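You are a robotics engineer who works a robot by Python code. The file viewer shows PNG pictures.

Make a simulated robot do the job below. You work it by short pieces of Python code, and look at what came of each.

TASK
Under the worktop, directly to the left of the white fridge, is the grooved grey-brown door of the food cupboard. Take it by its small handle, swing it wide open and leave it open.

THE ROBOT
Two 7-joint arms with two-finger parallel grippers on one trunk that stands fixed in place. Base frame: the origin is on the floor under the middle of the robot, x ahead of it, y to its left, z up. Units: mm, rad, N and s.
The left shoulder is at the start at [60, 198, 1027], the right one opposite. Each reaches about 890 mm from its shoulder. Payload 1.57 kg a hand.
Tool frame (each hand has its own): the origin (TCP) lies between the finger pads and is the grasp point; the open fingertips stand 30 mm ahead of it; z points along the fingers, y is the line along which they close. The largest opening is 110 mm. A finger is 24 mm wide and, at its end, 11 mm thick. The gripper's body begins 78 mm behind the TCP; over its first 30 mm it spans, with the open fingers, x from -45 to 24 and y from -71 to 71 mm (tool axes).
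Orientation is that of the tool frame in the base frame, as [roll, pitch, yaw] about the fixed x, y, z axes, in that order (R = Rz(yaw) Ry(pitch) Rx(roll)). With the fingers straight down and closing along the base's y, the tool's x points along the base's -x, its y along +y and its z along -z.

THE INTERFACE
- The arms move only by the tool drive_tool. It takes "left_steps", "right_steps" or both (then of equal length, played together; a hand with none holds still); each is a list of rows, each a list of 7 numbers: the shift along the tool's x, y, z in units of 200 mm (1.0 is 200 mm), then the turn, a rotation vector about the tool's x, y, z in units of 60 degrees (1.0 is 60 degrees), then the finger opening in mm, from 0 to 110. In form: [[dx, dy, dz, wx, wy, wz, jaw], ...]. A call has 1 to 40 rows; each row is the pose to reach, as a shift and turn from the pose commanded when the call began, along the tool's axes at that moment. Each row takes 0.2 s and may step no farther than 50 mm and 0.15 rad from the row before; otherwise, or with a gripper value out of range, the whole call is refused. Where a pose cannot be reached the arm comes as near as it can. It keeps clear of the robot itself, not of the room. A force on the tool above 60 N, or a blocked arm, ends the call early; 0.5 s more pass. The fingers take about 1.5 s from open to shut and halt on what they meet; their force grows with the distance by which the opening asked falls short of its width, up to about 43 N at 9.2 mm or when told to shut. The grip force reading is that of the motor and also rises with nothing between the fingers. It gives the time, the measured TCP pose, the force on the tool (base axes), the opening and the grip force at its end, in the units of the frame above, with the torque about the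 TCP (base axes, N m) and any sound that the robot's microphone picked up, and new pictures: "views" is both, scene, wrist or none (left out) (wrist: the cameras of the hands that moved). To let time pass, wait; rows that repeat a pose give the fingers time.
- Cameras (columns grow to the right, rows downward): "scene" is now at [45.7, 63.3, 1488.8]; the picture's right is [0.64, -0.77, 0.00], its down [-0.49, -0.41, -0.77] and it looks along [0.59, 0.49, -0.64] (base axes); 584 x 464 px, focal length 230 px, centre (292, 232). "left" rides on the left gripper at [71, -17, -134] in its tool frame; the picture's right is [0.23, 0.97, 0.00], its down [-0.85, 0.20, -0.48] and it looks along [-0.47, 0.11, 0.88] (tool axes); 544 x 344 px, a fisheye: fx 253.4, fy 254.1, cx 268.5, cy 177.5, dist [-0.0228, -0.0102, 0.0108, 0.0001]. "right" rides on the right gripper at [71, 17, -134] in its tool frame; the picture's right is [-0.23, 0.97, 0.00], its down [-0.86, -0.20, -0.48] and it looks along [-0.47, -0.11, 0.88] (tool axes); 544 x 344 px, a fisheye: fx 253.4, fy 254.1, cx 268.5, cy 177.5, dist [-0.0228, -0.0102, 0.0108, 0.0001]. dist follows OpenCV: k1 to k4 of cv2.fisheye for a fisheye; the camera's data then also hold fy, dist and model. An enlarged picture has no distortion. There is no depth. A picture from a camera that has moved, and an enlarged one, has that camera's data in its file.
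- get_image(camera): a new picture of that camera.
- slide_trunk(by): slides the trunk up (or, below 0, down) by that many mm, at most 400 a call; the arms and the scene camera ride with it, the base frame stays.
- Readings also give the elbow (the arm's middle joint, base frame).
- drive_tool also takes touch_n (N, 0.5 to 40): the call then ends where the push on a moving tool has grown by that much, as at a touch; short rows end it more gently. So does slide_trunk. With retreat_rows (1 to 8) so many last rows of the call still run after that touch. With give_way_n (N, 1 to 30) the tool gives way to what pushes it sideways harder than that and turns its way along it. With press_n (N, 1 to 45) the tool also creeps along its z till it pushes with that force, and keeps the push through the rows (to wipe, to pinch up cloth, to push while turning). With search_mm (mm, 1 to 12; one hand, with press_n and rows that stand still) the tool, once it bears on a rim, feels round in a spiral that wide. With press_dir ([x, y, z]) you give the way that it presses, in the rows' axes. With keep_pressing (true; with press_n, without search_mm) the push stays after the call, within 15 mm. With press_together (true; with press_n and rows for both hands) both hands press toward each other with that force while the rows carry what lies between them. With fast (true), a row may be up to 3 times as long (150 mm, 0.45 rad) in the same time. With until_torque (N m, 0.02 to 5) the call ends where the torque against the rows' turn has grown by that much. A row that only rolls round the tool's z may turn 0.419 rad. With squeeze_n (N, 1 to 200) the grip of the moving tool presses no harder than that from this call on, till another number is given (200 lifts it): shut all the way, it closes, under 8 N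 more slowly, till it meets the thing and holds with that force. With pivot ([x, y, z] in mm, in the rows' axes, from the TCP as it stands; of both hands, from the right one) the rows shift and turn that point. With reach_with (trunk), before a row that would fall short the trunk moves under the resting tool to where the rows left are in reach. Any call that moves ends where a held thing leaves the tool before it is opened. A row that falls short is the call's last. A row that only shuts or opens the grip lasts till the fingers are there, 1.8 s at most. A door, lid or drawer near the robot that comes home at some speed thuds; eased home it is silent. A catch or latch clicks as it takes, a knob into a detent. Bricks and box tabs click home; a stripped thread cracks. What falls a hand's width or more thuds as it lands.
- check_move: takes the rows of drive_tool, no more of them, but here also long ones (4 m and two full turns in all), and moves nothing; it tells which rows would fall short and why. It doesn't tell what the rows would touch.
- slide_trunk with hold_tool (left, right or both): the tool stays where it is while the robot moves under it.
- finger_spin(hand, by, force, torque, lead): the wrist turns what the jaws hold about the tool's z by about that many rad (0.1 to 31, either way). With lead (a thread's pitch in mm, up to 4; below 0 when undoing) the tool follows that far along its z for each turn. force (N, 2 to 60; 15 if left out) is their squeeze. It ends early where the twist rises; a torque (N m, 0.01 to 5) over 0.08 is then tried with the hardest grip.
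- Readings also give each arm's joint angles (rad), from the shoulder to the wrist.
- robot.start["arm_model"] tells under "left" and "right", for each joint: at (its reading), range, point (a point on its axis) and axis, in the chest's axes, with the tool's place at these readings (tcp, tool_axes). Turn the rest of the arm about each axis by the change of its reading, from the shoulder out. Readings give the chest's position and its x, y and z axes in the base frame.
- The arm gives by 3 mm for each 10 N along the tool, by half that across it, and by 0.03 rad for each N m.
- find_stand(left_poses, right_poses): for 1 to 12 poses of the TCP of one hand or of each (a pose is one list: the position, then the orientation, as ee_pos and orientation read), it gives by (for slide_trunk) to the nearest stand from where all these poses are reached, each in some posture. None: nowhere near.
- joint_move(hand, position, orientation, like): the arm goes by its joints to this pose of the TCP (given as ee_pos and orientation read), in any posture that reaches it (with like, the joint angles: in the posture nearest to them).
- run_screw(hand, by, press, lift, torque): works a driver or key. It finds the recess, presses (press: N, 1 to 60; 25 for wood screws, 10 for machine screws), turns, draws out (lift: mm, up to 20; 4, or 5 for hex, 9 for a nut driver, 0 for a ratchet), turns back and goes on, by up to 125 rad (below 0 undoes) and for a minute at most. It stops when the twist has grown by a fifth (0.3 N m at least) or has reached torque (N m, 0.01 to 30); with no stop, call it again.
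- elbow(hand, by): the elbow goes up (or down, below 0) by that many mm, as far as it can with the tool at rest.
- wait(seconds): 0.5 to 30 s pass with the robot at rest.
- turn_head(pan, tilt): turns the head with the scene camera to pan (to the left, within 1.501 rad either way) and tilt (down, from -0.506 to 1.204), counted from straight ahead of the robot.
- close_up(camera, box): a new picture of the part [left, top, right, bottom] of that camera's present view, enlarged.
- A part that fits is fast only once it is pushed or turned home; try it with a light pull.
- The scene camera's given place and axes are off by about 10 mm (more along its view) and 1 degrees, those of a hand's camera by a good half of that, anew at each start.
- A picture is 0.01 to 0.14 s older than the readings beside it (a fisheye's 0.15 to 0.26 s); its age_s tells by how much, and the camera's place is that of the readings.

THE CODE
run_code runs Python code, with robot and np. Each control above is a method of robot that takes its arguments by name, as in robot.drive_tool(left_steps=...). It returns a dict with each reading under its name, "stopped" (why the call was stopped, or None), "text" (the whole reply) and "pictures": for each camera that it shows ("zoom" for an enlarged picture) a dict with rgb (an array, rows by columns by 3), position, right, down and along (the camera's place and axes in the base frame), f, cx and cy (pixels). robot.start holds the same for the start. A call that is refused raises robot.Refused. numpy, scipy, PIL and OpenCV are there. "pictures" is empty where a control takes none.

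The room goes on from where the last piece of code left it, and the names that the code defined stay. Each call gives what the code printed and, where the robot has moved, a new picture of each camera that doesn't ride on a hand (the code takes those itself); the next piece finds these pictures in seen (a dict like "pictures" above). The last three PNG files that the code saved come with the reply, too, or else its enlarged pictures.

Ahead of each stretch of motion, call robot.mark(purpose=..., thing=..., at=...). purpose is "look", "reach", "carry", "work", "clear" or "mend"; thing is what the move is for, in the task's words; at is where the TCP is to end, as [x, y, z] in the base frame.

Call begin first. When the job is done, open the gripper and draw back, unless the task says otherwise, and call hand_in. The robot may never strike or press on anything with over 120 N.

Request:
begin()

```text
The code runs in /workdir/runs/start0.
time: 0.0
left_ee_pos: [305.0, 347.5, 976.3]
left_orientation: [-3.14, -0.002, -3.141]
left_contact_force: [0.6, -0.3, -0.6]
left_ft_torque: [-0.03, -0.01, 0.02]
left_grip_width: 109.9
left_finger_force: 0.1
left_joint angles: [0.33, -0.361, 0.031, 2.244, -0.351, 1.175, -0.178]
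left_elbow: [-9.3, 280.9, 1318.8]
right_ee_pos: [455.5, 74.5, 987.6]
right_orientation: [-3.139, 0.0, -3.141]
right_contact_force: [0.5, -0.4, 0.7]
right_ft_torque: [-0.01, 0.0, 0.0]
right_grip_width: 110.1
right_finger_force: 0.0
right_joint angles: [-0.74, 0.6, -0.072, 1.491, -0.241, 1.283, 0.773]
right_elbow: [212.3, -150.2, 1294.2]
trunk travel left (down, up): [-475.0, 115.0]
chest position: [1.5, 1.2, 1027.3]
chest axes: [[1.0, -0.0002, -0.001], [0.0002, 1.0, -0.0009], [0.001, 0.0009, 1.0]]
head pan, tilt: [0.695, 0.698]
at 0 s; pictures: scene
```

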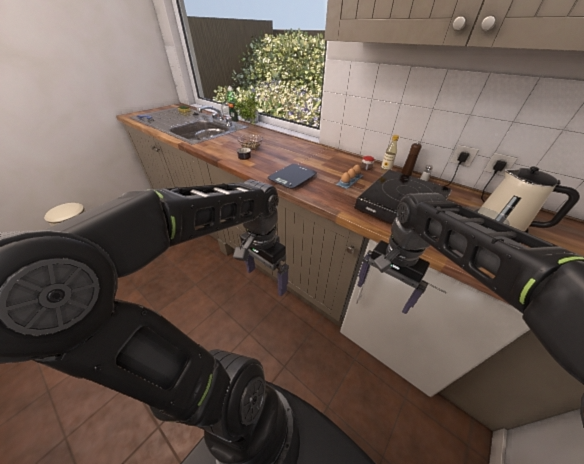

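```python
import numpy as np, cv2
from PIL import Image
print(robot.start.keys())
sc=robot.start['pictures']['scene']
for k,v in sc.items():
    if k!='rgb': print(k,v)
print(robot.start['arm_model'])
r=robot.get_image(camera='scene')
Image.fromarray(r['pictures']['scene']['rgb']).resize((1168,928),Image.LANCZOS).save('s0.png')
z=robot.close_up(camera='scene',box=[250,180,410,340])
Image.fromarray(z['pictures']['zoom']['rgb']).save('z0.png')
print({k:v for k,v in z['pictures']['zoom'].items() if k!='rgb'}, z['pictures']['zoom']['rgb'].shape)
z1=robot.close_up(camera='scene',box=[320,220,380,280])
Image.fromarray(z1['pictures']['zoom']['rgb']).save('z1.png')
print({k:v for k,v in z1['pictures']['zoom'].items() if k!='rgb'}, z1['pictures']['zoom']['rgb'].shape)
```

```text
dict_keys(['stopped', 'text', 'time', 'left_ee_pos', 'left_orientation', 'left_contact_force', 'left_ft_torque', 'left_grip_width', 'left_finger_force', 'left_joint angles', 'left_elbow', 'right_ee_pos', 'right_orientation', 'right_contact_force', 'right_ft_torque', 'right_grip_width', 'right_finger_force', 'right_joint angles', 'right_elbow', 'trunk travel left (down, up)', 'chest position', 'chest axes', 'head pan, tilt', 'pictures', 'arm_model'])
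position [  45.7   63.3 1488.8]
right [ 6.406e-01 -7.679e-01  1.000e-04]
down [-0.4941 -0.4123 -0.7654]
along [ 0.5878  0.4903 -0.6435]
f 230.5
cx 292.0
cy 232.0
age_s 0.038
{'left': {'at': [0.33022, -0.36181, 0.03072, 2.24414, -0.35116, 1.17443, -0.1782], 'range': [[-2.25147, 2.25147], [-1.46608, 2.05949], [-2.56563, 2.56563], [0.03491, 2.56563], [-2.86234, 2.86234], [-1.41372, 1.41372], [-3.00197, 3.00197]], 'point': [[59.1, 142.6, -150.1], [59.0, 197.4, 0.5], [28.0, 217.0, 85.3], [-12.2, 276.4, 291.8], [95.8, 308.4, 281.8], [302.7, 345.7, 194.1], [302.8, 345.8, 124.1]], 'axis': [[-0.0009, 0.342, 0.9397], [-0.3239, 0.8889, -0.3239], [0.3358, -0.212, -0.9178], [-0.2966, 0.901, -0.3167], [-0.9083, -0.1637, 0.385], [-0.177, 0.9842, 0.0008], [-0.0009, -0.001, 1.0]], 'slides': [False, False, False, False, False, False, False], 'tcp': [303.0, 346.0, -48.9], 'tool_axes': [[-1.0, 0.0002, -0.0009], [0.0002, 1.0, 0.001], [0.0009, 0.001, -1.0]]}, 'right': {'at': [-0.74054, 0.60039, -0.07121, 1.49069, -0.24068, 1.28317, 0.77318], 'range': [[-2.25147, 2.25147], [-1.46608, 2.05949], [-2.56563, 2.56563], [0.03491, 2.56563], [-2.86234, 2.86234], [-1.41372, 1.41372], [-3.00197, 3.00197]], 'point': [[59.1, -144.3, -150.4], [59.0, -199.4, 0.1], [97.4, -192.5, 83.9], [210.8, -152.5, 266.4], [297.5, -80.0, 269.8], [454.0, 72.6, 205.6], [454.1, 72.7, 135.6]], 'axis': [[0.0009, 0.3438, -0.9391], [-0.675, 0.6931, 0.2531], [0.4161, 0.0742, 0.9063], [-0.6299, 0.7423, 0.2284], [0.6871, 0.6697, -0.2819], [-0.6981, 0.716, -0.0004], [0.0016, 0.001, -1.0]], 'slides': [False, False, False, False, False, False, False], 'tcp': [454.4, 72.8, -37.4], 'tool_axes': [[-1.0, 0.0005, -0.0016], [0.0005, 1.0, 0.001], [0.0016, 0.001, -1.0]]}}
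{'position': array([  45.7,   63.3, 1488.8]), 'right': array([ 6.406e-01, -7.679e-01,  1.000e-04]), 'down': array([-0.4941, -0.4123, -0.7654]), 'along': array([ 0.5878,  0.4903, -0.6435]), 'f': 668.4, 'cx': 181.8, 'cy': 150.8, 'age_s': 0.038} (464, 584, 3)
{'position': array([  45.7,   63.3, 1488.8]), 'right': array([ 6.406e-01, -7.679e-01,  1.000e-04]), 'down': array([-0.4941, -0.4123, -0.7654]), 'along': array([ 0.5878,  0.4903, -0.6435]), 'f': 1782.5, 'cx': -156.5, 'cy': 92.8, 'age_s': 0.038} (464, 584, 3)
at 0 s; pictures: s0.png, z0.png, z1.png
```

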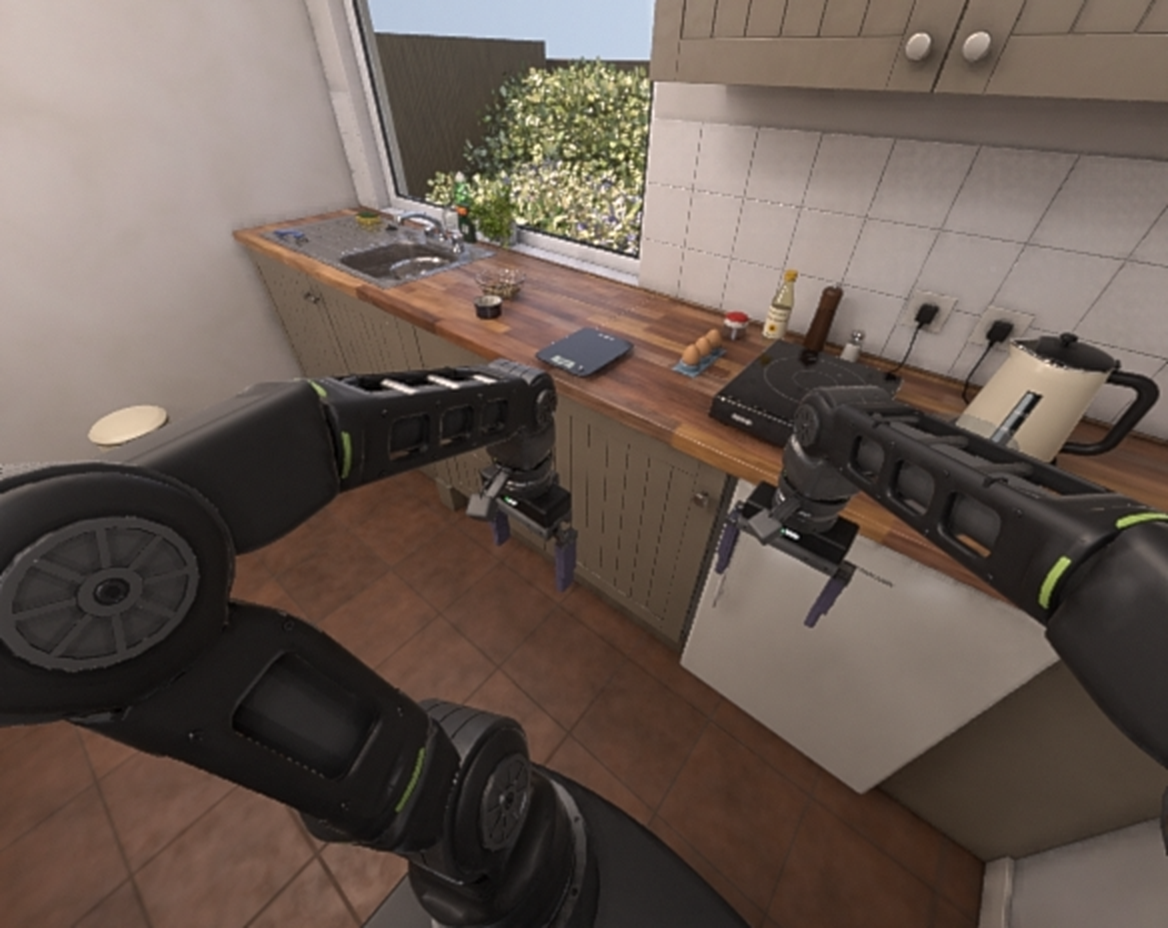

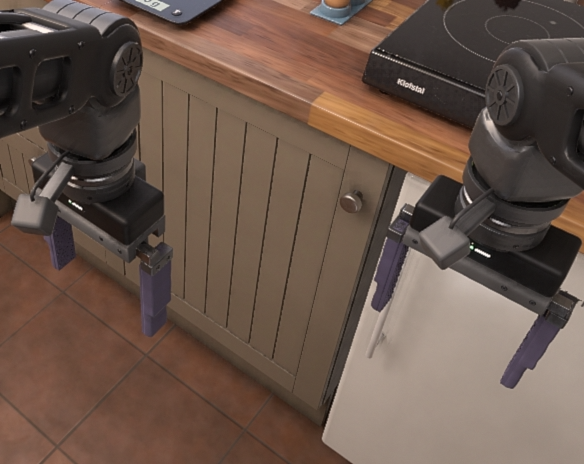

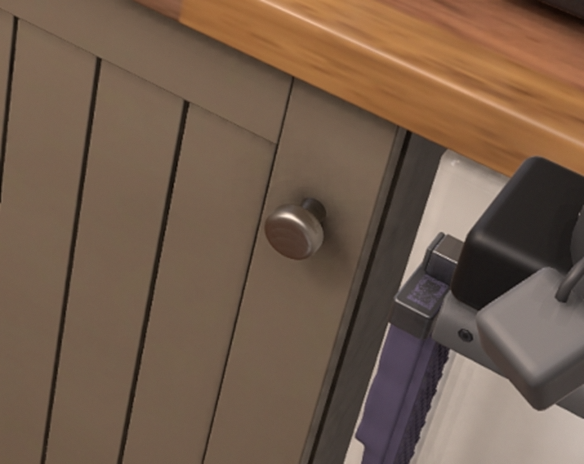

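```python
L=robot.get_image(camera='left')['pictures']['left']
R=robot.get_image(camera='right')['pictures']['right']
for n,p in (('L',L),('R',R)):
    print({k:v for k,v in p.items() if k!='rgb'})
    Image.fromarray(p['rgb']).resize((1088,688),Image.LANCZOS).save(n+'0.png')
```

```text
{'position': array([ 234. ,  331.6, 1111.9]), 'right': array([-0.2278,  0.9737,  0.    ]), 'down': array([0.8554, 0.2001, 0.4777]), 'along': array([ 0.4651,  0.1088, -0.8786]), 'f': 253.4, 'cx': 268.5, 'cy': 177.5, 'fy': 254.1, 'dist': array([-0.0228, -0.0102,  0.0108,  0.0001]), 'model': 'fisheye', 'age_s': 0.194}
{'position': array([ 384.8,   91.5, 1120.6]), 'right': array([ 0.229 ,  0.9734, -0.0016]), 'down': array([ 0.8548, -0.2002,  0.4788]), 'along': array([ 0.4658, -0.111 , -0.878 ]), 'f': 253.4, 'cx': 268.5, 'cy': 177.5, 'fy': 254.1, 'dist': array([-0.0228, -0.0102,  0.0108,  0.0001]), 'model': 'fisheye', 'age_s': 0.21}
at 0 s; pictures: L0.png, R0.png
```

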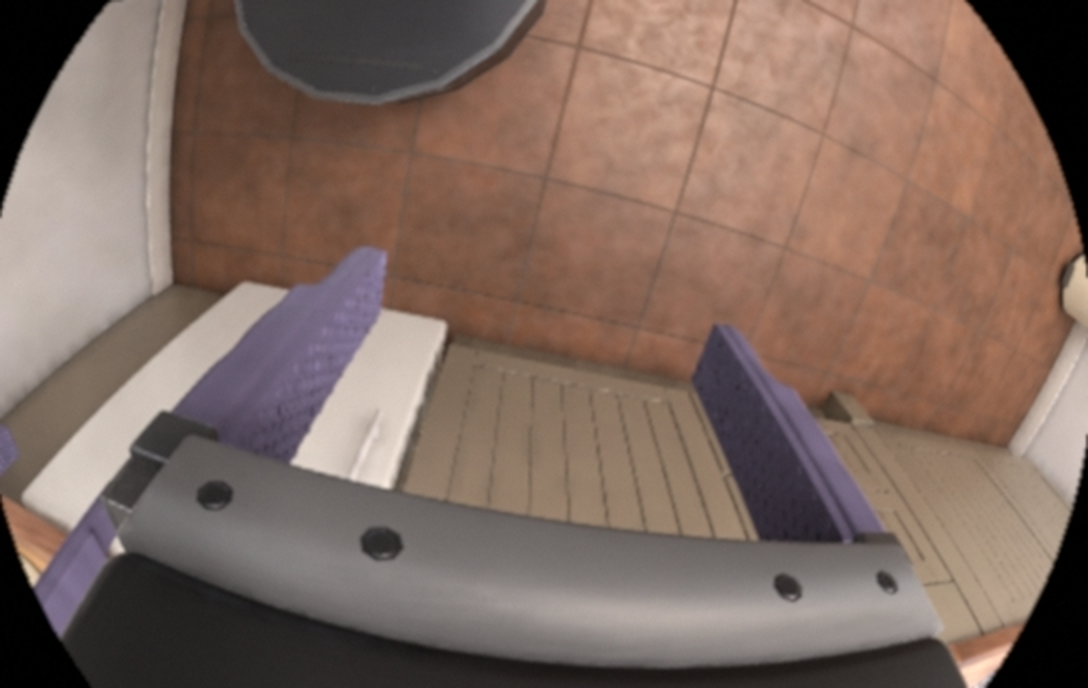

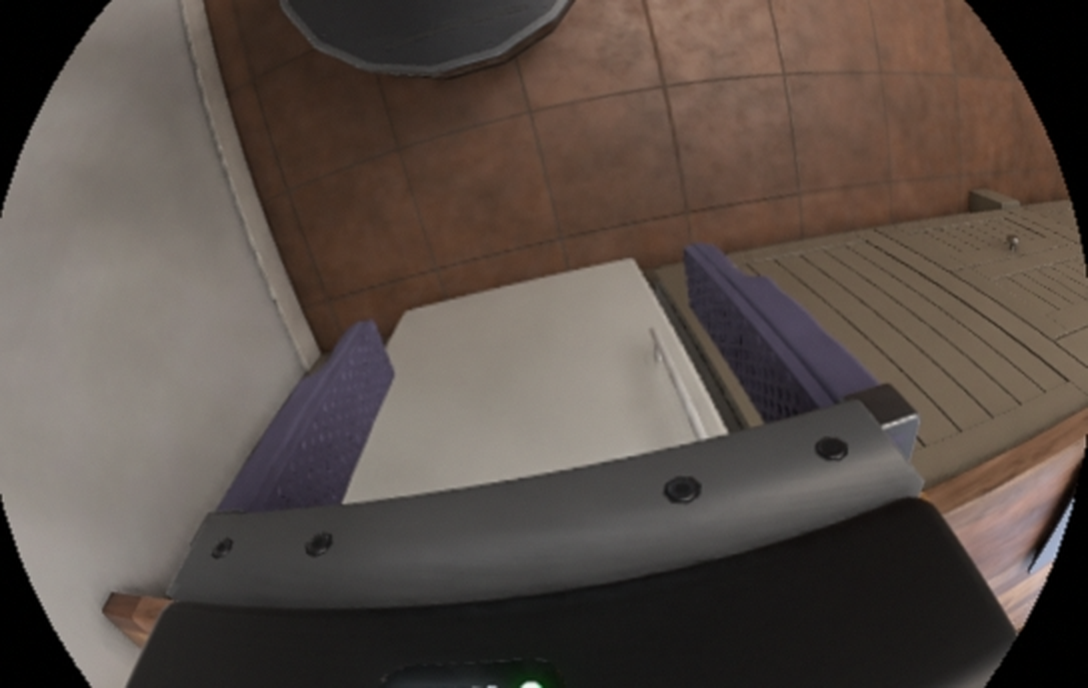

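```python
def ray(p,u,v):
    if p.get('model')=='fisheye':
        K=np.array([[p['f'],0,p['cx']],[0,p['fy'],p['cy']],[0,0,1.]])
        xd=(u-p['cx'])/p['f']; yd=(v-p['cy'])/p['fy']; rd=np.hypot(xd,yd); th=rd; k=p['dist']
        for _ in range(30):
            th=rd/(1+k[0]*th**2+k[1]*th**4+k[2]*th**6+k[3]*th**8)
        d=np.array([np.sin(th)*xd/rd,np.sin(th)*yd/rd,np.cos(th)])
    else:
        d=np.array([(u-p['cx'])/p['f'],(v-p['cy'])/p.get('fy',p['f']),1.])
    w=d[0]*np.array(p['right'])+d[1]*np.array(p['down'])+d[2]*np.array(p['along'])
    return np.array(p['position'],float), w/np.linalg.norm(w)
def proj(p,X):
    d=np.array(X,float)-p['position']; x,y,z=d@p['right'],d@p['down'],d@p['along']
    if p.get('model')=='fisheye':
        r=np.hypot(x,y); th=np.arctan2(r,z); k=p['dist']; t=th*(1+k[0]*th**2+k[1]*th**4+k[2]*th**6+k[3]*th**8)
        return np.array([p['cx']+p['f']*t*x/r,p['cy']+p['fy']*t*y/r])
    return np.array([p['cx']+p['f']*x/z,p['cy']+p.get('fy',p['f'])*y/z])
def tri(rs):
    A=np.zeros((3,3));b=np.zeros(3)
    for o,d in rs:
        M=np.eye(3)-np.outer(d,d);A+=M;b+=M@o
    X=np.linalg.solve(A,b)
    return X,[round(float(np.linalg.norm(np.cross(X-o,d))),1) for o,d in rs]
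def hit(r,ax,val):
    o,d=r; return o+d*(val-o[ax])/d[ax]
np.set_printoptions(precision=3,suppress=True)
S=r['pictures']['scene']
print(tri([ray(S,341,331),ray(L,223.5,161.5),ray(R,317,129.5)]))
print(tri([ray(S,431,396),ray(L,121.5,141.5),ray(R,202.5,155.5)]))
zl=robot.close_up(camera='left',box=[190,140,400,290])['pictures']['zoom']
zr=robot.close_up(camera='right',box=[300,90,544,260])['pictures']['zoom']
zs=robot.close_up(camera='scene',box=[200,170,370,340])['pictures']['zoom']
for n,p in (('zl',zl),('zr',zr),('zs',zs)):
    Image.fromarray(p['rgb']).resize((p['rgb'].shape[1]*2,p['rgb'].shape[0]*2),Image.LANCZOS).save(n+'.png')
    print({k:v for k,v in p.items() if k!='rgb'})
```

```text
(array([729.56 , 241.983, 151.656]), [31.5, 17.5, 31.4])
(array([ 712.654, -239.511,  190.668]), [17.5, 20.3, 24.8])
{'position': array([ 234. ,  331.6, 1111.9]), 'right': array([-0.228,  0.974,  0.   ]), 'down': array([0.855, 0.2  , 0.478]), 'along': array([ 0.465,  0.109, -0.879]), 'f': 557.7, 'cx': 193.3, 'cy': 168.5, 'age_s': 0.194}
{'position': array([ 384.8,   91.5, 1120.6]), 'right': array([ 0.229,  0.973, -0.002]), 'down': array([ 0.855, -0.2  ,  0.479]), 'along': array([ 0.466, -0.111, -0.878]), 'f': 126.9, 'cx': 271.8, 'cy': 271.8, 'age_s': 0.21}
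{'position': array([  45.7,   63.3, 1488.8]), 'right': array([ 0.641, -0.768,  0.   ]), 'down': array([-0.494, -0.412, -0.765]), 'along': array([ 0.588,  0.49 , -0.643]), 'f': 629.1, 'cx': 311.1, 'cy': 169.2, 'age_s': 0.038}
at 0 s; pictures: zl.png, zr.png, zs.png
```

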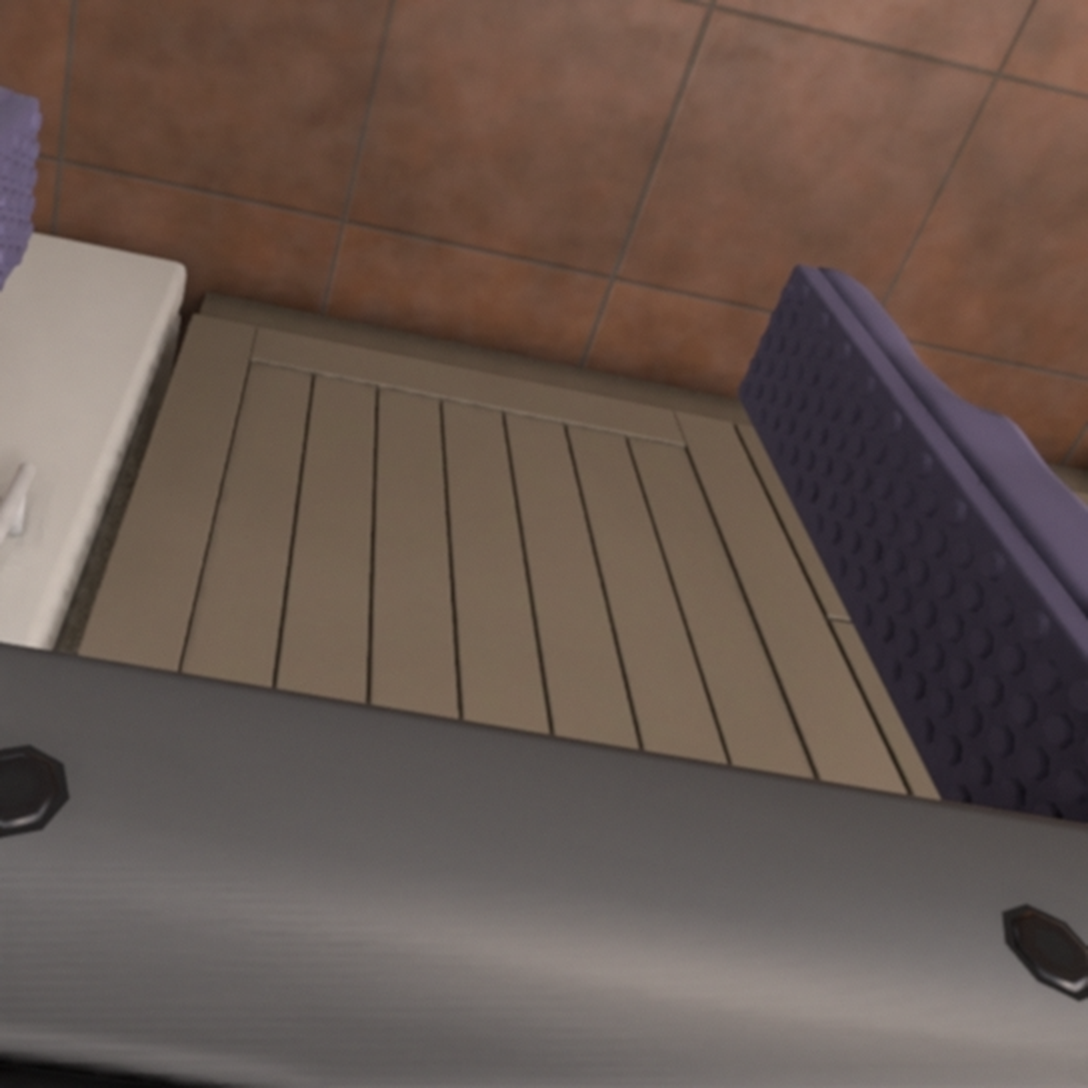

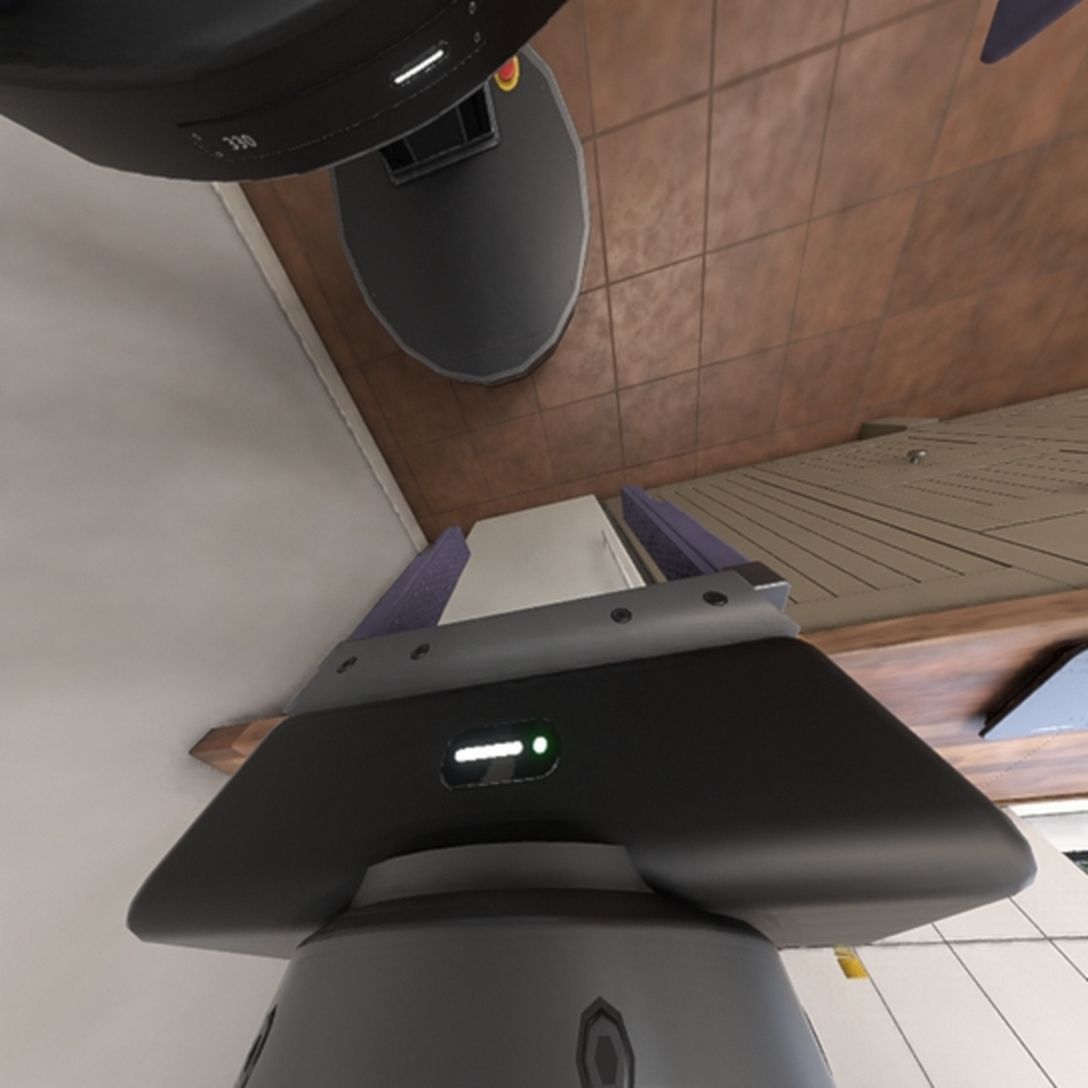

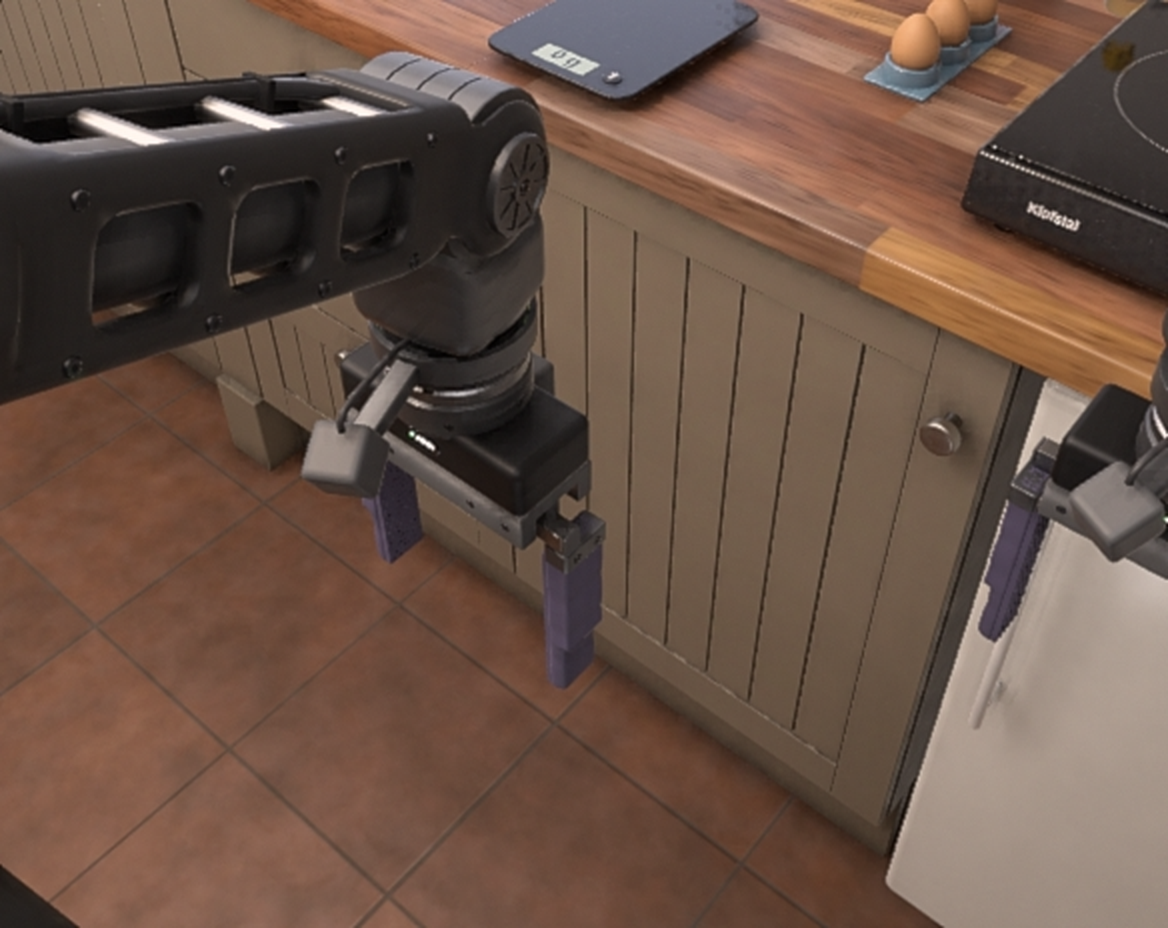

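```python
def r2(p,u,v): return ray(p,(u+.5)/2-.5,(v+.5)/2-.5)
print('scene floor')
for uv in [(740,865),(555,722),(400,603),(265,502),(228,748),(95,627),(388,893),(790,798),(607,668),(884,860),(270,470)]:
    print(uv,hit(r2(zs,*uv),2,0))
print('L floor')
for uv in [(62,160),(345,220),(614,277),(711,5),(1000,75),(327,315),(585,367),(205,292)]:
    print(uv,hit(r2(zl,*uv),2,0))
print('corner',tri([r2(zs,880,825),r2(zl,193,314)]))
print('inner corner',tri([r2(zs,836,765),r2(zl,250,360)]))
for a,b in [((794,729),(314,374)),((749,698),(378,388)),((706,670),(442,400)),((665,642),(504,412)),((626,615),(567,424))]:
    print(tri([r2(zs,*a),r2(zl,*b)]))
for X in (740,760,780,800):
    print(X,'knob base',hit(r2(zs,950,422),0,X),'knob face',hit(r2(zs,939,437),0,X-28),'top right',hit(r2(zs,1012,363),0,X),'bot right',hit(r2(zs,880,825),0,X),hit(r2(zl,193,314),0,X),'hinge',hit(r2(zl,737,425),0,X),hit(r2(zl,908,792),0,X))
```

```text
scene floor
(740, 865) [726.987 443.888   0.   ]
(555, 722) [729.988 753.013   0.   ]
(400, 603) [ 731.992 1062.417    0.   ]
(265, 502) [ 730.482 1376.544    0.   ]
(228, 748) [ 423.051 1059.505    0.   ]
(95, 627) [ 420.243 1368.736    0.   ]
(388, 893) [426.34  749.507   0.   ]
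(790, 798) [840.605 446.889   0.   ]
(607, 668) [840.773 755.093   0.   ]
(884, 860) [845.841 311.41    0.   ]
(270, 470) [ 780.02  1427.193    0.   ]
L floor
(62, 160) [694.511  90.679   0.   ]
(345, 220) [693.146 392.609   0.   ]
(614, 277) [691.739 695.494   0.   ]
(711, 5) [390.771 693.051   0.   ]
(1000, 75) [ 389.522 1001.132    0.   ]
(327, 315) [809.98  397.068   0.   ]
(585, 367) [808.341 699.917   0.   ]
(205, 292) [812.673 259.385   0.   ]
corner (array([670.833, 274.416, 345.79 ]), [15.1, 15.1])
inner corner (array([664.479, 326.04 , 405.972]), [13.7, 13.7])
(array([657.778, 372.95 , 423.922]), [16.2, 16.2])
(array([644.362, 417.623, 447.873]), [16.0, 16.0])
(array([630.691, 459.593, 469.636]), [15.8, 15.8])
(array([610.421, 494.453, 503.897]), [16.0, 16.0])
(array([589.929, 525.525, 538.693]), [16.4, 16.4])
740 knob base [740.    316.578 821.223] knob face [712.    311.982 829.221] top right [740.    282.179 900.373] bot right [740.    292.111 253.588] [740.    264.173 188.032] hinge [740.    803.778 188.154] [740.    793.093 622.586]
760 knob base [760.    323.874 801.993] knob face [732.    319.447 809.423] top right [760.    288.484 883.423] bot right [760.    298.702 218.007] [760.    261.508 151.516] hinge [760.    822.441 151.642] [760.    811.334 603.246]
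780 knob base [780.    331.169 782.762] knob face [752.    326.911 789.624] top right [780.    294.789 866.473] bot right [780.    305.293 182.425] [780.    258.843 114.999] hinge [780.    841.104 115.13 ] [780.    829.575 583.905]
800 knob base [800.    338.465 763.532] knob face [772.    334.376 769.826] top right [800.    301.094 849.522] bot right [800.    311.884 146.844] [800.    256.178  78.483] hinge [800.    859.767  78.619] [800.    847.816 564.565]
at 0 s; pictures: none, as the robot has not moved
```

```python
from scipy.spatial.transform import Rotation as Rot
st=robot.start
def pose(s,h): return np.array(s[h+'_ee_pos']),Rot.from_euler('xyz',s[h+'_orientation']).as_matrix()
zz=robot.close_up(camera='scene',box=[230,220,440,330])['pictures']['zoom']
im=cv2.resize(zz['rgb'],None,fx=2,fy=2,interpolation=cv2.INTER_LANCZOS4)
for h in ('left','right'):
    p,Rm=pose(st,h)
    for sy in (-1,1):
        for x in (-12,12):
            for y in (55,66):
                uv=proj(zz,p+Rm@np.array([x,sy*y,30]))*2+.5
                cv2.circle(im,tuple(int(round(a)) for a in uv),2,(0,255,0),-1)
                print(h,sy,x,y,uv)
Image.fromarray(im).save('a.png')
print('R floor')
for uv in [(688,210),(558,238),(438,268),(797,192),(888,181),(666,88),(531,112),(400,150),(785,74)]:
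    print(uv,hit(r2(R,*uv),2,0))
print('R hinge',[hit(r2(R,868,231),0,X) for X in (760,780,800)])
```

```text
left -1 -12 55 [340.657 610.73 ]
left -1 -12 66 [358.22  623.524]
left -1 12 55 [308.086 644.707]
left -1 12 66 [325.77  658.107]
left 1 -12 55 [180.491 494.049]
left 1 -12 66 [165.873 483.4  ]
left 1 12 55 [147.154 522.751]
left 1 12 66 [132.496 511.643]
right -1 -12 55 [1030.911  712.964]
right -1 -12 66 [1056.751  727.925]
right -1 12 55 [1012.828  752.839]
right -1 12 66 [1039.155  768.577]
right 1 -12 55 [797.215 577.662]
right 1 -12 66 [776.06  565.414]
right 1 12 55 [775.316 610.85 ]
right 1 12 66 [753.868 598.028]
R floor
(688, 210) [688.224 373.874   0.   ]
(558, 238) [694.217  64.799   0.   ]
(438, 268) [ 697.906 -224.779    0.   ]
(797, 192) [685.112 664.01    0.   ]
(888, 181) [683.683 961.381   0.   ]
(666, 88) [401.426 371.976   0.   ]
(531, 112) [400.179  71.725   0.   ]
(400, 150) [ 404.645 -228.915    0.   ]
(785, 74) [394.471 670.901   0.   ]
R hinge [array([760.   , 784.837, 142.635]), array([780.   , 821.795,  90.505]), array([800.   , 858.753,  38.375])]
at 0 s; pictures: a.png
```

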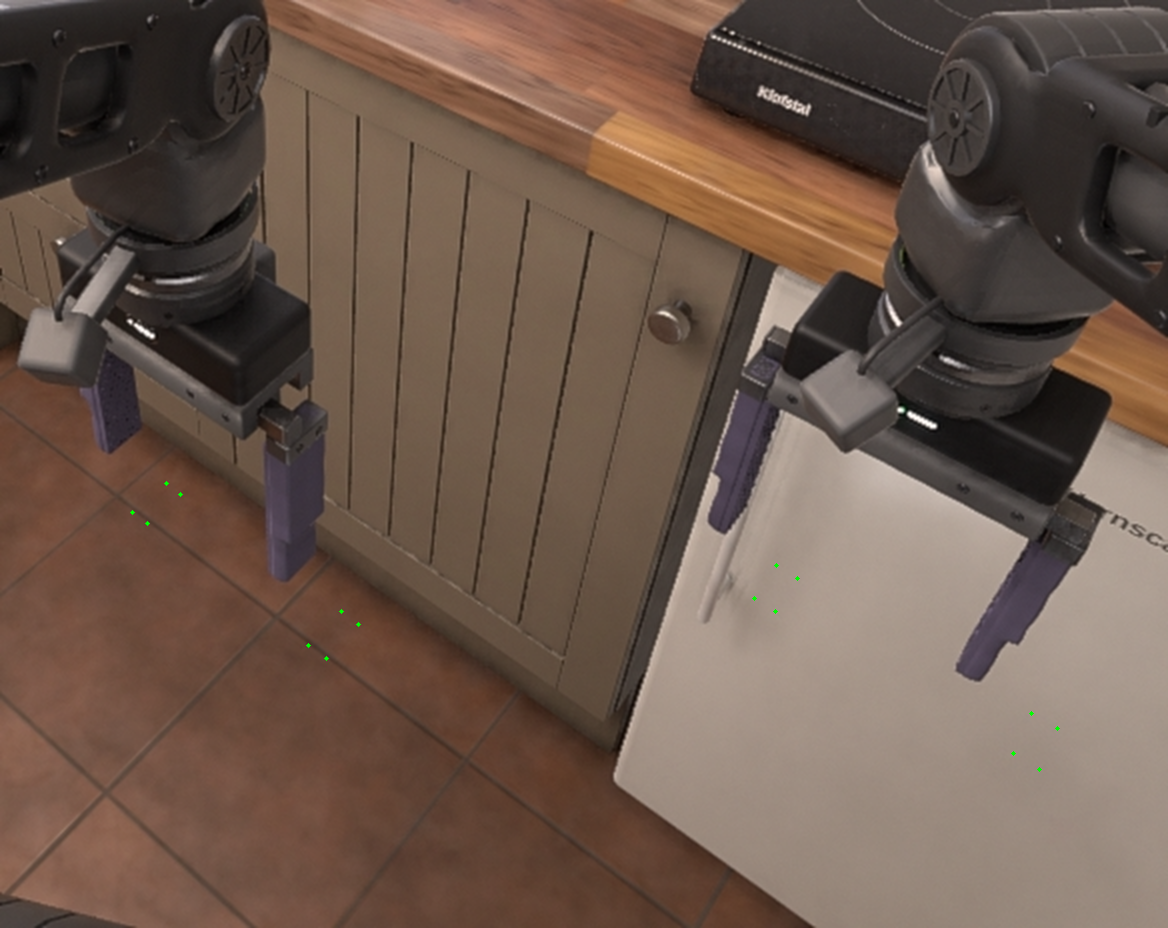

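```python
from scipy.optimize import least_squares
def adj(p,d):
    q=dict(p); Rr=Rot.from_rotvec(d[3:]).as_matrix()
    q['position']=np.array(p['position'])+d[:3]
    for k in ('right','down','along'): q[k]=Rr@np.array(p[k])
    return q
def h2(uv): return (np.array(uv,float)+.5)/2-.5
pl,Rl=pose(st,'left'); pr,Rr_=pose(st,'right')
fing=[(pl+Rl@[12,-55,30],(270,575)),(pl+Rl@[12,-66,30],(286,581)),(pl+Rl@[-12,-66,30],(315,553)),(pl+Rl@[12,55,30],(108,452)),(pl+Rl@[-12,55,30],(140,426)),
      (pr+Rr_@[12,55,30],(724,533)),(pr+Rr_@[12,66,30],(709,523)),(pr+Rr_@[12,-55,30],(956,670)),(pr+Rr_@[12,-66,30],(977,681))]
tS=[((0,0),(740,865)),((0,1),(555,722)),((0,2),(400,603)),((0,3),(265,502)),((-1,2),(228,748)),((-1,3),(95,627)),((-1,1),(388,893))]
tL=[((0,-1),(62,160)),((0,0),(345,220)),((0,1),(614,277)),((-1,1),(711,5)),((-1,2),(1000,75))]
tR=[((0,0),(688,210)),((0,-1),(558,238)),((0,1),(797,192)),((0,2),(888,181)),((-1,0),(666,88)),((-1,-1),(531,112)),((-1,-2),(400,150)),((-1,1),(785,74))]
doorp=[((880,825),(193,314)),((836,765),(250,360)),((794,729),(314,374)),((749,698),(378,388)),((706,670),(442,400)),((665,642),(504,412)),((626,615),(567,424))]
def res(x):
    cs,cl,cr=x[:6],x[6:12],x[12:18]; x0,y0,s,yaw=x[18:22]; DX=x[22]; dp=x[23:].reshape(-1,2)
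    Rz=Rot.from_euler('z',yaw).as_matrix()
    T=lambda ij: np.array([x0,y0,0])+Rz@np.array([ij[0]*s,ij[1]*s,0])
    o=[cs[:3]/10,cs[3:]/0.0175,cl[:3]/6,cl[3:]/0.01,cr[:3]/6,cr[3:]/0.01]
    a=adj(zz,cs)
    for X,uv in fing: o.append((proj(a,X)-h2(uv))/2.5)
    a=adj(zs,cs); b=adj(zl,cl); c=adj(R,cr)
    for ij,uv in tS: o.append((proj(a,T(ij))-h2(uv))/1)
    for ij,uv in tL: o.append((proj(b,T(ij))-h2(uv))/1)
    for ij,uv in tR: o.append((proj(c,T(ij))-h2(uv))/1)
    for (u1,u2),(y,z) in zip(doorp,dp):
        X=np.array([x0,y0,0])+Rz@np.array([DX,y,z])
        o.append((proj(a,X)-h2(u1))/1.5); o.append((proj(b,X)-h2(u2))/1.5)
    return np.concatenate(o)
xi=np.r_[np.zeros(18),693,392,303,0,85,np.array([[-130+60*i,170] for i in range(7)]).ravel()]
sol=least_squares(res,xi,x_scale='jac'); x=sol.x
print(sol.cost); print(x[:6],np.degrees(x[3:6]));print(x[6:12]);print(x[12:18]);print(x[18:23]);print(x[23:].reshape(-1,2))
print(res(x))
cs=x[:6];cl=x[6:12];cr=x[12:18]
X=x[18]+x[22]
a=adj(zs,cs);b=adj(zl,cl)
for X in (X-15,X,X+15):
    print(X,'knob base',hit(r2(a,950,422),0,X),'knob face',hit(r2(a,939,437),0,X-28),'top right',hit(r2(a,1012,363),0,X),'bot right',hit(r2(a,880,825),0,X),'hinge',hit(r2(b,737,425),0,X),hit(r2(b,908,792),0,X))
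print('plinth',hit(r2(a,790,798),2,0),hit(r2(b,327,315),2,0))
```

```text
18.911067783031037
[ -4.884 -19.902 -10.717  -0.021   0.012  -0.009] [-1.213  0.686 -0.494]
[ 3.254  0.595 -8.577 -0.009 -0.005 -0.005]
[-1.433  0.909  3.11   0.009 -0.002 -0.008]
[698.94  380.863 299.814  -0.     63.025]
[[-129.24   156.233]
 [ -66.017  216.22 ]
 [  -6.851  222.509]
 [  53.754  224.163]
 [ 114.551  222.292]
 [ 174.561  221.977]
 [ 235.516  221.459]]
[-0.488 -1.99  -1.072 -1.209  0.684 -0.493  0.542  0.099 -1.43  -0.882
 -0.453 -0.547 -0.239  0.151  0.518  0.86  -0.247 -0.84  -0.504 -0.983
 -0.264  0.354  0.448 -0.633  0.435  0.413  0.721  0.108  0.465  0.616
 -0.661  0.195 -0.517 -0.137  0.287  0.599  0.659 -1.171  0.336 -0.099
 -0.428  0.018  0.189 -0.229  0.067  0.441 -0.103 -0.656 -0.581  1.256
  0.579 -0.247  0.117  0.042 -0.183  0.364  0.618  0.006 -1.103 -0.41
 -0.38   1.185  1.906  0.116  0.757  0.95   0.286  0.63  -0.922 -1.202
 -0.366 -0.437 -0.274 -0.873 -0.964 -0.261 -0.072  0.094 -0.025  0.098
  0.538 -0.541  0.229 -0.536 -0.295  0.182 -0.157  0.186 -0.083  0.14
 -0.018  0.132 -0.079  0.042 -0.042  0.045  0.02   0.181  0.063  0.146
 -0.241  0.229 -0.098  0.223]
746.9646616490655 knob base [746.965 282.472 779.459] knob face [718.965 278.414 787.427] top right [746.965 248.709 861.975] bot right [746.965 247.173 184.584] hinge [746.965 790.712 183.23 ] [746.965 785.684 613.246]
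761.9646616490655 knob base [761.965 287.551 764.619] knob face [733.965 283.612 772.151] top right [761.965 253.07  848.887] bot right [761.965 251.502 157.108] hinge [761.965 804.205 156.154] [761.965 799.03  598.823]
776.9646616490655 knob base [776.965 292.629 749.778] knob face [748.965 288.81  756.874] top right [776.965 257.432 835.8  ] bot right [776.965 255.831 129.631] hinge [776.965 817.698 129.077] [776.965 812.375 584.401]
plinth [806.52  382.118   0.   ] [815.19  384.397   0.   ]
at 0 s; pictures: none, as the robot has not moved
```

```python
am=st['arm_model']['left']
Q0=np.array(am['at']);RNG=np.array(am['range']);PT=np.array(am['point']);AX=np.array(am['axis']);AX/=np.linalg.norm(AX,axis=1)[:,None]
T0=np.array(am['tcp']);A0=np.array(am['tool_axes']).T
CH=np.array(st['chest position'])
def fk(q,dz=0):
    Rm=np.eye(3);t=np.zeros(3);pts=[]
    for i in range(7):
        pts.append(Rm@PT[i]+t)
        Ri=Rot.from_rotvec(AX[i]*(q[i]-Q0[i])).as_matrix()
        t=t+Rm@(PT[i]-Ri@PT[i]);Rm=Rm@Ri
    c=CH+[0,0,dz]
    return Rm@T0+t+c,Rm@A0,np.array(pts)+c
print(fk(Q0)[:2])
def handR(psi,s=1,phi=0):
    psi=np.radians(psi);phi=np.radians(phi)
    z=np.array([np.cos(psi)*np.cos(phi),np.sin(psi)*np.cos(phi),-np.sin(phi)]);xx=s*np.array([-np.sin(psi),np.cos(psi),0]);y=np.cross(z,xx)
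    return np.c_[xx,y,z]
H=np.array([772,808.]);K0=np.array([742,287,767.])
def knob(th):
    v=Rot.from_euler('z',-th,degrees=True).apply(np.r_[K0[:2]-H,0]);return np.r_[H+v[:2],K0[2]]
def rows_from(p0,R0,poses):
    out=[]
    for p,Rm,j in poses:
        out.append([*(R0.T@(np.array(p)-p0)/200),*(Rot.from_matrix(R0.T@Rm).as_rotvec()/(np.pi/3)),j])
    return [[float(a) for a in r_] for r_ in out]
def ik(p,Rm,q0,dz,w=0.0):
    def f(q):
        a,b,_=fk(q,dz);return np.r_[(a-p),200*Rot.from_matrix(Rm.T@b).as_rotvec(),w*(q-q0)]
    s=least_squares(f,np.clip(q0,RNG[:,0]+.021,RNG[:,1]-.021),bounds=(RNG[:,0]+.02,RNG[:,1]-.02));return s.x,np.linalg.norm(s.fun[:6])
def psi_of(th): return np.interp(th,[0,30,60,90],[5,-5,-8,2])
for s in (1,-1):
  for dz in (0,-120,-200,-260):
    P=[]
    Rg=handR(5,s)
    up=np.array([0,0,-dz])
    P.append((K0-Rg[:,2]*150+up,Rg,60))
    for th in list(range(0,81,10))+[84,87,90]:
        Rm=handR(psi_of(th),s);P.append((knob(th)-20*Rm[:,2]+up,Rm,60))
    c=robot.check_move(left_steps=rows_from(pl,Rl,P))
    print(s,dz,c['text'])
```

```text
(array([304.5, 347.2, 978.4]), array([[-1.   ,  0.   ,  0.001],
       [ 0.   ,  1.   ,  0.001],
       [-0.001,  0.001, -1.   ]]))
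1 0 left hand would fall short: row 1, 2, 3, 4, 5, 6, 7, 8, 9, 10, 11, 12, 13 (row 1: joint 4 at its end (1 is at the shoulder); short by 237.0 mm and 1.344 rad; the last pose is in reach with the trunk moved by -150.0 mm; with reach_with the robot looks for a place from which the rows are in reach)
1 -120 left hand would fall short: row 1, 2, 3, 4, 5, 6, 7, 8, 9, 10, 11, 12, 13 (row 1: joint 4 at its end (1 is at the shoulder); short by 177.0 mm and 1.187 rad; the last pose is in reach with the trunk moved by -50.0 mm; with reach_with the robot looks for a place from which the rows are in reach)
1 -200 left hand would fall short: row 1, 2, 3, 4, 5, 6, 7, 8, 9, 10, 11, 12, 13 (row 1: joint 4 at its end (1 is at the shoulder); short by 138.0 mm and 0.96 rad; another posture of the arm reaches the last pose; with reach_with the robot looks for a place from which the rows are in reach)
1 -260 left hand would fall short: row 2 (row 2: the arm would meet the other arm; short by 25.0 mm and 0.0 rad; another posture of the arm reaches the last pose; with reach_with the robot looks for a place from which the rows are in reach)
-1 0 left hand would fall short: row 12, 13 (row 12: joint 6 at its end (1 is at the shoulder); short by 30.0 mm and 0.0 rad; the last pose is in reach with the trunk moved by -150.0 mm; with reach_with the robot looks for a place from which the rows are in reach)
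-1 -120 left hand would fall short: row 13 (row 13: joint 6 at its end (1 is at the shoulder); short by 11.0 mm and 0.0 rad; the last pose is in reach with the trunk moved by -50.0 mm; with reach_with the robot looks for a place from which the rows are in reach)
-1 -200 every row is in reach
-1 -260 every row is in reach
at 0 s; pictures: scene
```

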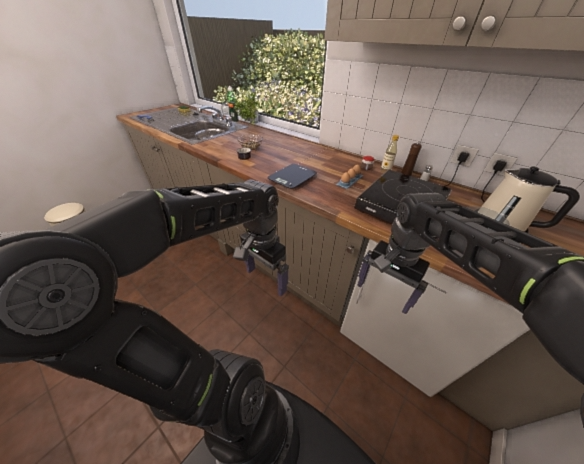

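```python
from scipy.spatial.transform import Slerp
def path(p0,R0,p1,R1,j0,j1,n,via=None):
    sl=Slerp([0,1],Rot.from_matrix([R0,R1]));out=[]
    for i in range(1,n+1):
        t=i/n; u=0.5*t+0.5*(3*t*t-2*t**3)
        p=(1-u)*p0+u*p1 if via is None else (1-u)**2*p0+2*u*(1-u)*np.array(via)+u*u*p1
        out.append((p,sl(u).as_matrix(),j0+(j1-j0)*u))
    return out
def maxstep(p0,R0,P):
    a=[(p0,R0)]+[(p,r_) for p,r_,_ in P]
    return max(np.linalg.norm(a[i+1][0]-a[i][0]) for i in range(len(P))),max(Rot.from_matrix(a[i][1].T@a[i+1][1]).magnitude() for i in range(len(P)))
for dz in (-200,-230,-260):
    up=np.array([0,0,-dz]);Rg=handR(5,-1)
    P=path(pl,Rl,K0-Rg[:,2]*130+up,Rg,110,70,19,via=[520,350,990])
    print(maxstep(pl,Rl,P))
    for th in list(range(0,81,10))+[84,87,90,92,94,96]:
        Rm=handR(psi_of(th) if th<=90 else 92-th,-1);P.append((knob(th)-20*Rm[:,2]+up,Rm,60))
    print(dz,len(P),robot.check_move(left_steps=rows_from(pl,Rl,P))['text'])
```

```text
(np.float64(22.08930838946029), 0.14107040046504132)
-200 34 left hand would fall short: row 18, 19, 20, 21, 26, 27, 32, 33, 34 (row 18: joint 5 at its end (1 is at the shoulder); short by 6.0 mm and 0.052 rad; no clear posture reaches the last pose from here; it does with the tool turned by [0.0, 0.0, 0.524] rad about the base axes; with reach_with the robot looks for a place from which the rows are in reach)
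(np.float64(22.134116319189395), 0.14107040046504132)
-230 34 left hand would fall short: row 18, 19, 20, 21, 25, 26, 27, 28, 32, 33, 34 (row 18: joint 5 at its end (1 is at the shoulder); short by 6.0 mm and 0.052 rad; no clear posture reaches the last pose from here; it does with the tool turned by [0.0, 0.0, 0.524] rad about the base axes; with reach_with the robot looks for a place from which the rows are in reach)
(np.float64(22.23717630701986), 0.14107040046504132)
-260 34 left hand would fall short: row 18, 19, 20, 21, 32, 33, 34 (row 18: joint 5 at its end (1 is at the shoulder); short by 8.0 mm and 0.07 rad; no clear posture reaches the last pose from here; it does with the tool turned by [0.0, 0.0, 0.524] rad about the base axes; with reach_with the robot looks for a place from which the rows are in reach)
at 0 s; pictures: scene
```

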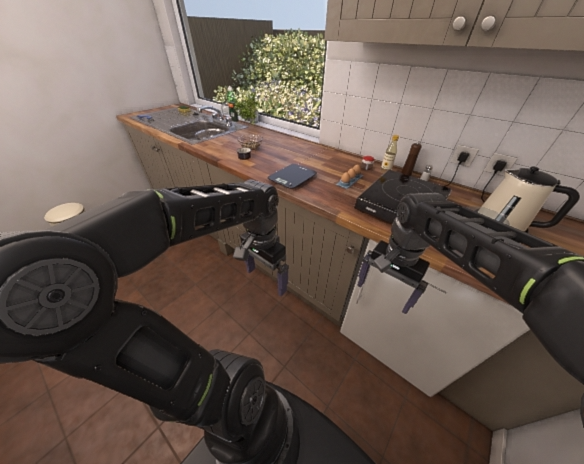

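```python
def ik_all(p,Rm,dz,n=60,seed=0):
    rg=np.random.default_rng(seed);out=[]
    for _ in range(n):
        q,e=ik(p,Rm,rg.uniform(RNG[:,0],RNG[:,1]),dz)
        if e<0.5: out.append(q)
    return out
def swivel(q,dz):
    _,_,pts=fk(q,dz);s_,e,w=pts[1],pts[3],pts[5]
    a=(w-s_)/np.linalg.norm(w-s_);u=np.array([0,0,1.])-a[2]*a;u/=np.linalg.norm(u);l=np.cross(u,a)
    return np.degrees(np.arctan2((e-s_)@l,(e-s_)@u))
def ik_sw(p,Rm,q0,dz,sw):
    def f(q):
        a,b,_=fk(q,dz);return np.r_[(a-p),200*Rot.from_matrix(Rm.T@b).as_rotvec(),(swivel(q,dz)-sw)]
    s=least_squares(f,q0);return s.x,np.linalg.norm(s.fun)
print('start swivel',swivel(Q0,0))
dz=-230
for sw in (15,45,75,100):
    print('swivel',sw)
    q=np.array([0.3,0.3,-0.3,1.6,0,-0.7,0])
    for th in (0,15,30,45,60,70,80,85,90):
        Rm=handR(psi_of(th),-1);q,e=ik_sw(knob(th)-20*Rm[:,2],Rm,q,dz,sw)
        print(th,q,round(e,1),'OK' if np.all((q>RNG[:,0])&(q<RNG[:,1])) else 'x',fk(q,dz)[2][3].round())
```

```text
start swivel 22.512445390481854
swivel 15
0 [ 0.04   0.575 -0.154  1.931 -0.102 -0.969  1.367] 0.0 OK [ 257.  293. 1018.]
15 [ 0.174  0.277 -0.229  2.376 -0.435 -1.138  1.481] 0.0 OK [ 175.  323. 1058.]
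30 [-1.583 -0.059 -2.451  2.553 -1.05  -1.21   1.667] 0.0 OK [  84.  346. 1070.]
45 [-0.478 -0.188 -1.791  2.405 -1.599 -1.305  1.912] 0.0 OK [  18.  359. 1060.]
60 [-0.793 -0.355 -2.294  1.983 -1.877 -1.459  2.17 ] 0.0 x [ -11.  399. 1023.]
70 [-0.955 -0.484 -2.491  1.675 -1.895 -1.51   2.316] 0.0 x [-19. 429. 990.]
80 [-1.133 -0.659 -2.653  1.275 -1.876 -1.541  2.502] 0.0 x [-15. 464. 940.]
85 [-1.227 -0.781 -2.722  1.011 -1.862 -1.552  2.624] 0.0 x [ -7. 483. 903.]
90 [-1.339 -0.972 -2.791  0.608 -1.847 -1.572  2.812] 0.0 x [ 10. 501. 843.]
swivel 45
0 [ 0.763  0.706  0.717  1.931 -0.124 -0.921  0.859] 0.0 OK [236. 400. 955.]
15 [ 1.397  0.528  1.084  2.376 -0.418 -0.94   0.987] 0.0 OK [121. 439. 985.]
30 [ 2.316  0.555  1.54   2.553 -1.103 -0.782  1.396] 0.0 x [-24. 424. 994.]
45 [ 2.773  0.689  1.604  2.405 -1.875 -0.841  1.999] 0.0 x [-109.  378.  986.]
60 [ 2.705  0.77   1.423  1.983 -2.253 -1.088  2.378] 0.0 x [-122.  390.  959.]
70 [ 2.56   0.82   1.291  1.675 -2.308 -1.188  2.508] 0.0 x [-115.  415.  935.]
80 [ 2.325  0.894  1.132  1.276 -2.333 -1.285  2.654] 0.0 x [-87. 453. 898.]
85 [ 2.17   0.956  1.041  1.011 -2.342 -1.344  2.747] 0.0 OK [-62. 474. 871.]
90 [ 1.955  1.068  0.929  0.609 -2.354 -1.443  2.887] 0.0 x [-18. 497. 827.]
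swivel 75
0 [ 1.089  1.074  1.206  1.931 -0.114 -0.87   0.331] 0.0 OK [219. 461. 847.]
15 [ 1.624  1.004  1.411  2.376 -0.268 -0.778  0.403] 0.0 OK [ 82. 502. 858.]
30 [ 2.304  1.068  1.635  2.553 -0.894 -0.366  0.915] 0.0 x [-93. 460. 862.]
45 [ 2.717  1.189  1.719  2.405 -2.472 -0.445  2.443] 0.0 x [-184.  380.  859.]
60 [ 2.712  1.222  1.694  1.983 -2.811 -0.843  2.797] 0.0 x [-186.  379.  848.]
70 [ 2.606  1.22   1.654  1.675 -2.846 -0.987  2.863] 0.0 x [-169.  403.  839.]
80 [ 2.403  1.209  1.586  1.275 -2.863 -1.13   2.926] 0.0 x [-128.  443.  825.]
85 [ 2.253  1.207  1.535  1.011 -2.87  -1.22   2.964] 0.0 x [-93. 467. 815.]
90 [ 2.021  1.218  1.454  0.609 -2.878 -1.368  3.018] 0.0 x [-34. 494. 799.]
swivel 100
0 [ 1.179  1.434  1.467  1.931 -0.08  -0.836 -0.126] 0.0 OK [210. 464. 742.]
15 [ 1.662  1.419  1.557  2.376 -0.041 -0.715 -0.168] 0.0 OK [ 69. 502. 736.]
30 [ 2.26   1.494  1.708  2.553  0.35  -0.222 -0.54 ] 0.0 x [-107.  452.  736.]
45 [ 2.632  1.599  1.828  2.405 -0.44   0.394  0.292] 0.0 x [-191.  369.  736.]
60 [ 2.627  1.59   1.901  1.984 -0.252  0.828  0.13 ] 0.0 x [-191.  371.  741.]
70 [ 2.533  1.547  1.922  1.675 -0.222  0.975  0.096] 0.0 x [-172.  397.  746.]
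80 [ 2.353  1.473  1.92   1.276 -0.201  1.12   0.06 ] 0.0 x [-131.  439.  755.]
85 [ 2.22   1.423  1.905  1.012 -0.191  1.211  0.037] 0.0 OK [-95. 464. 762.]
90 [ 2.009  1.353  1.866  0.611 -0.181  1.362  0.004] 0.0 OK [-35. 493. 772.]
at 0 s; pictures: none, as the robot has not moved
```

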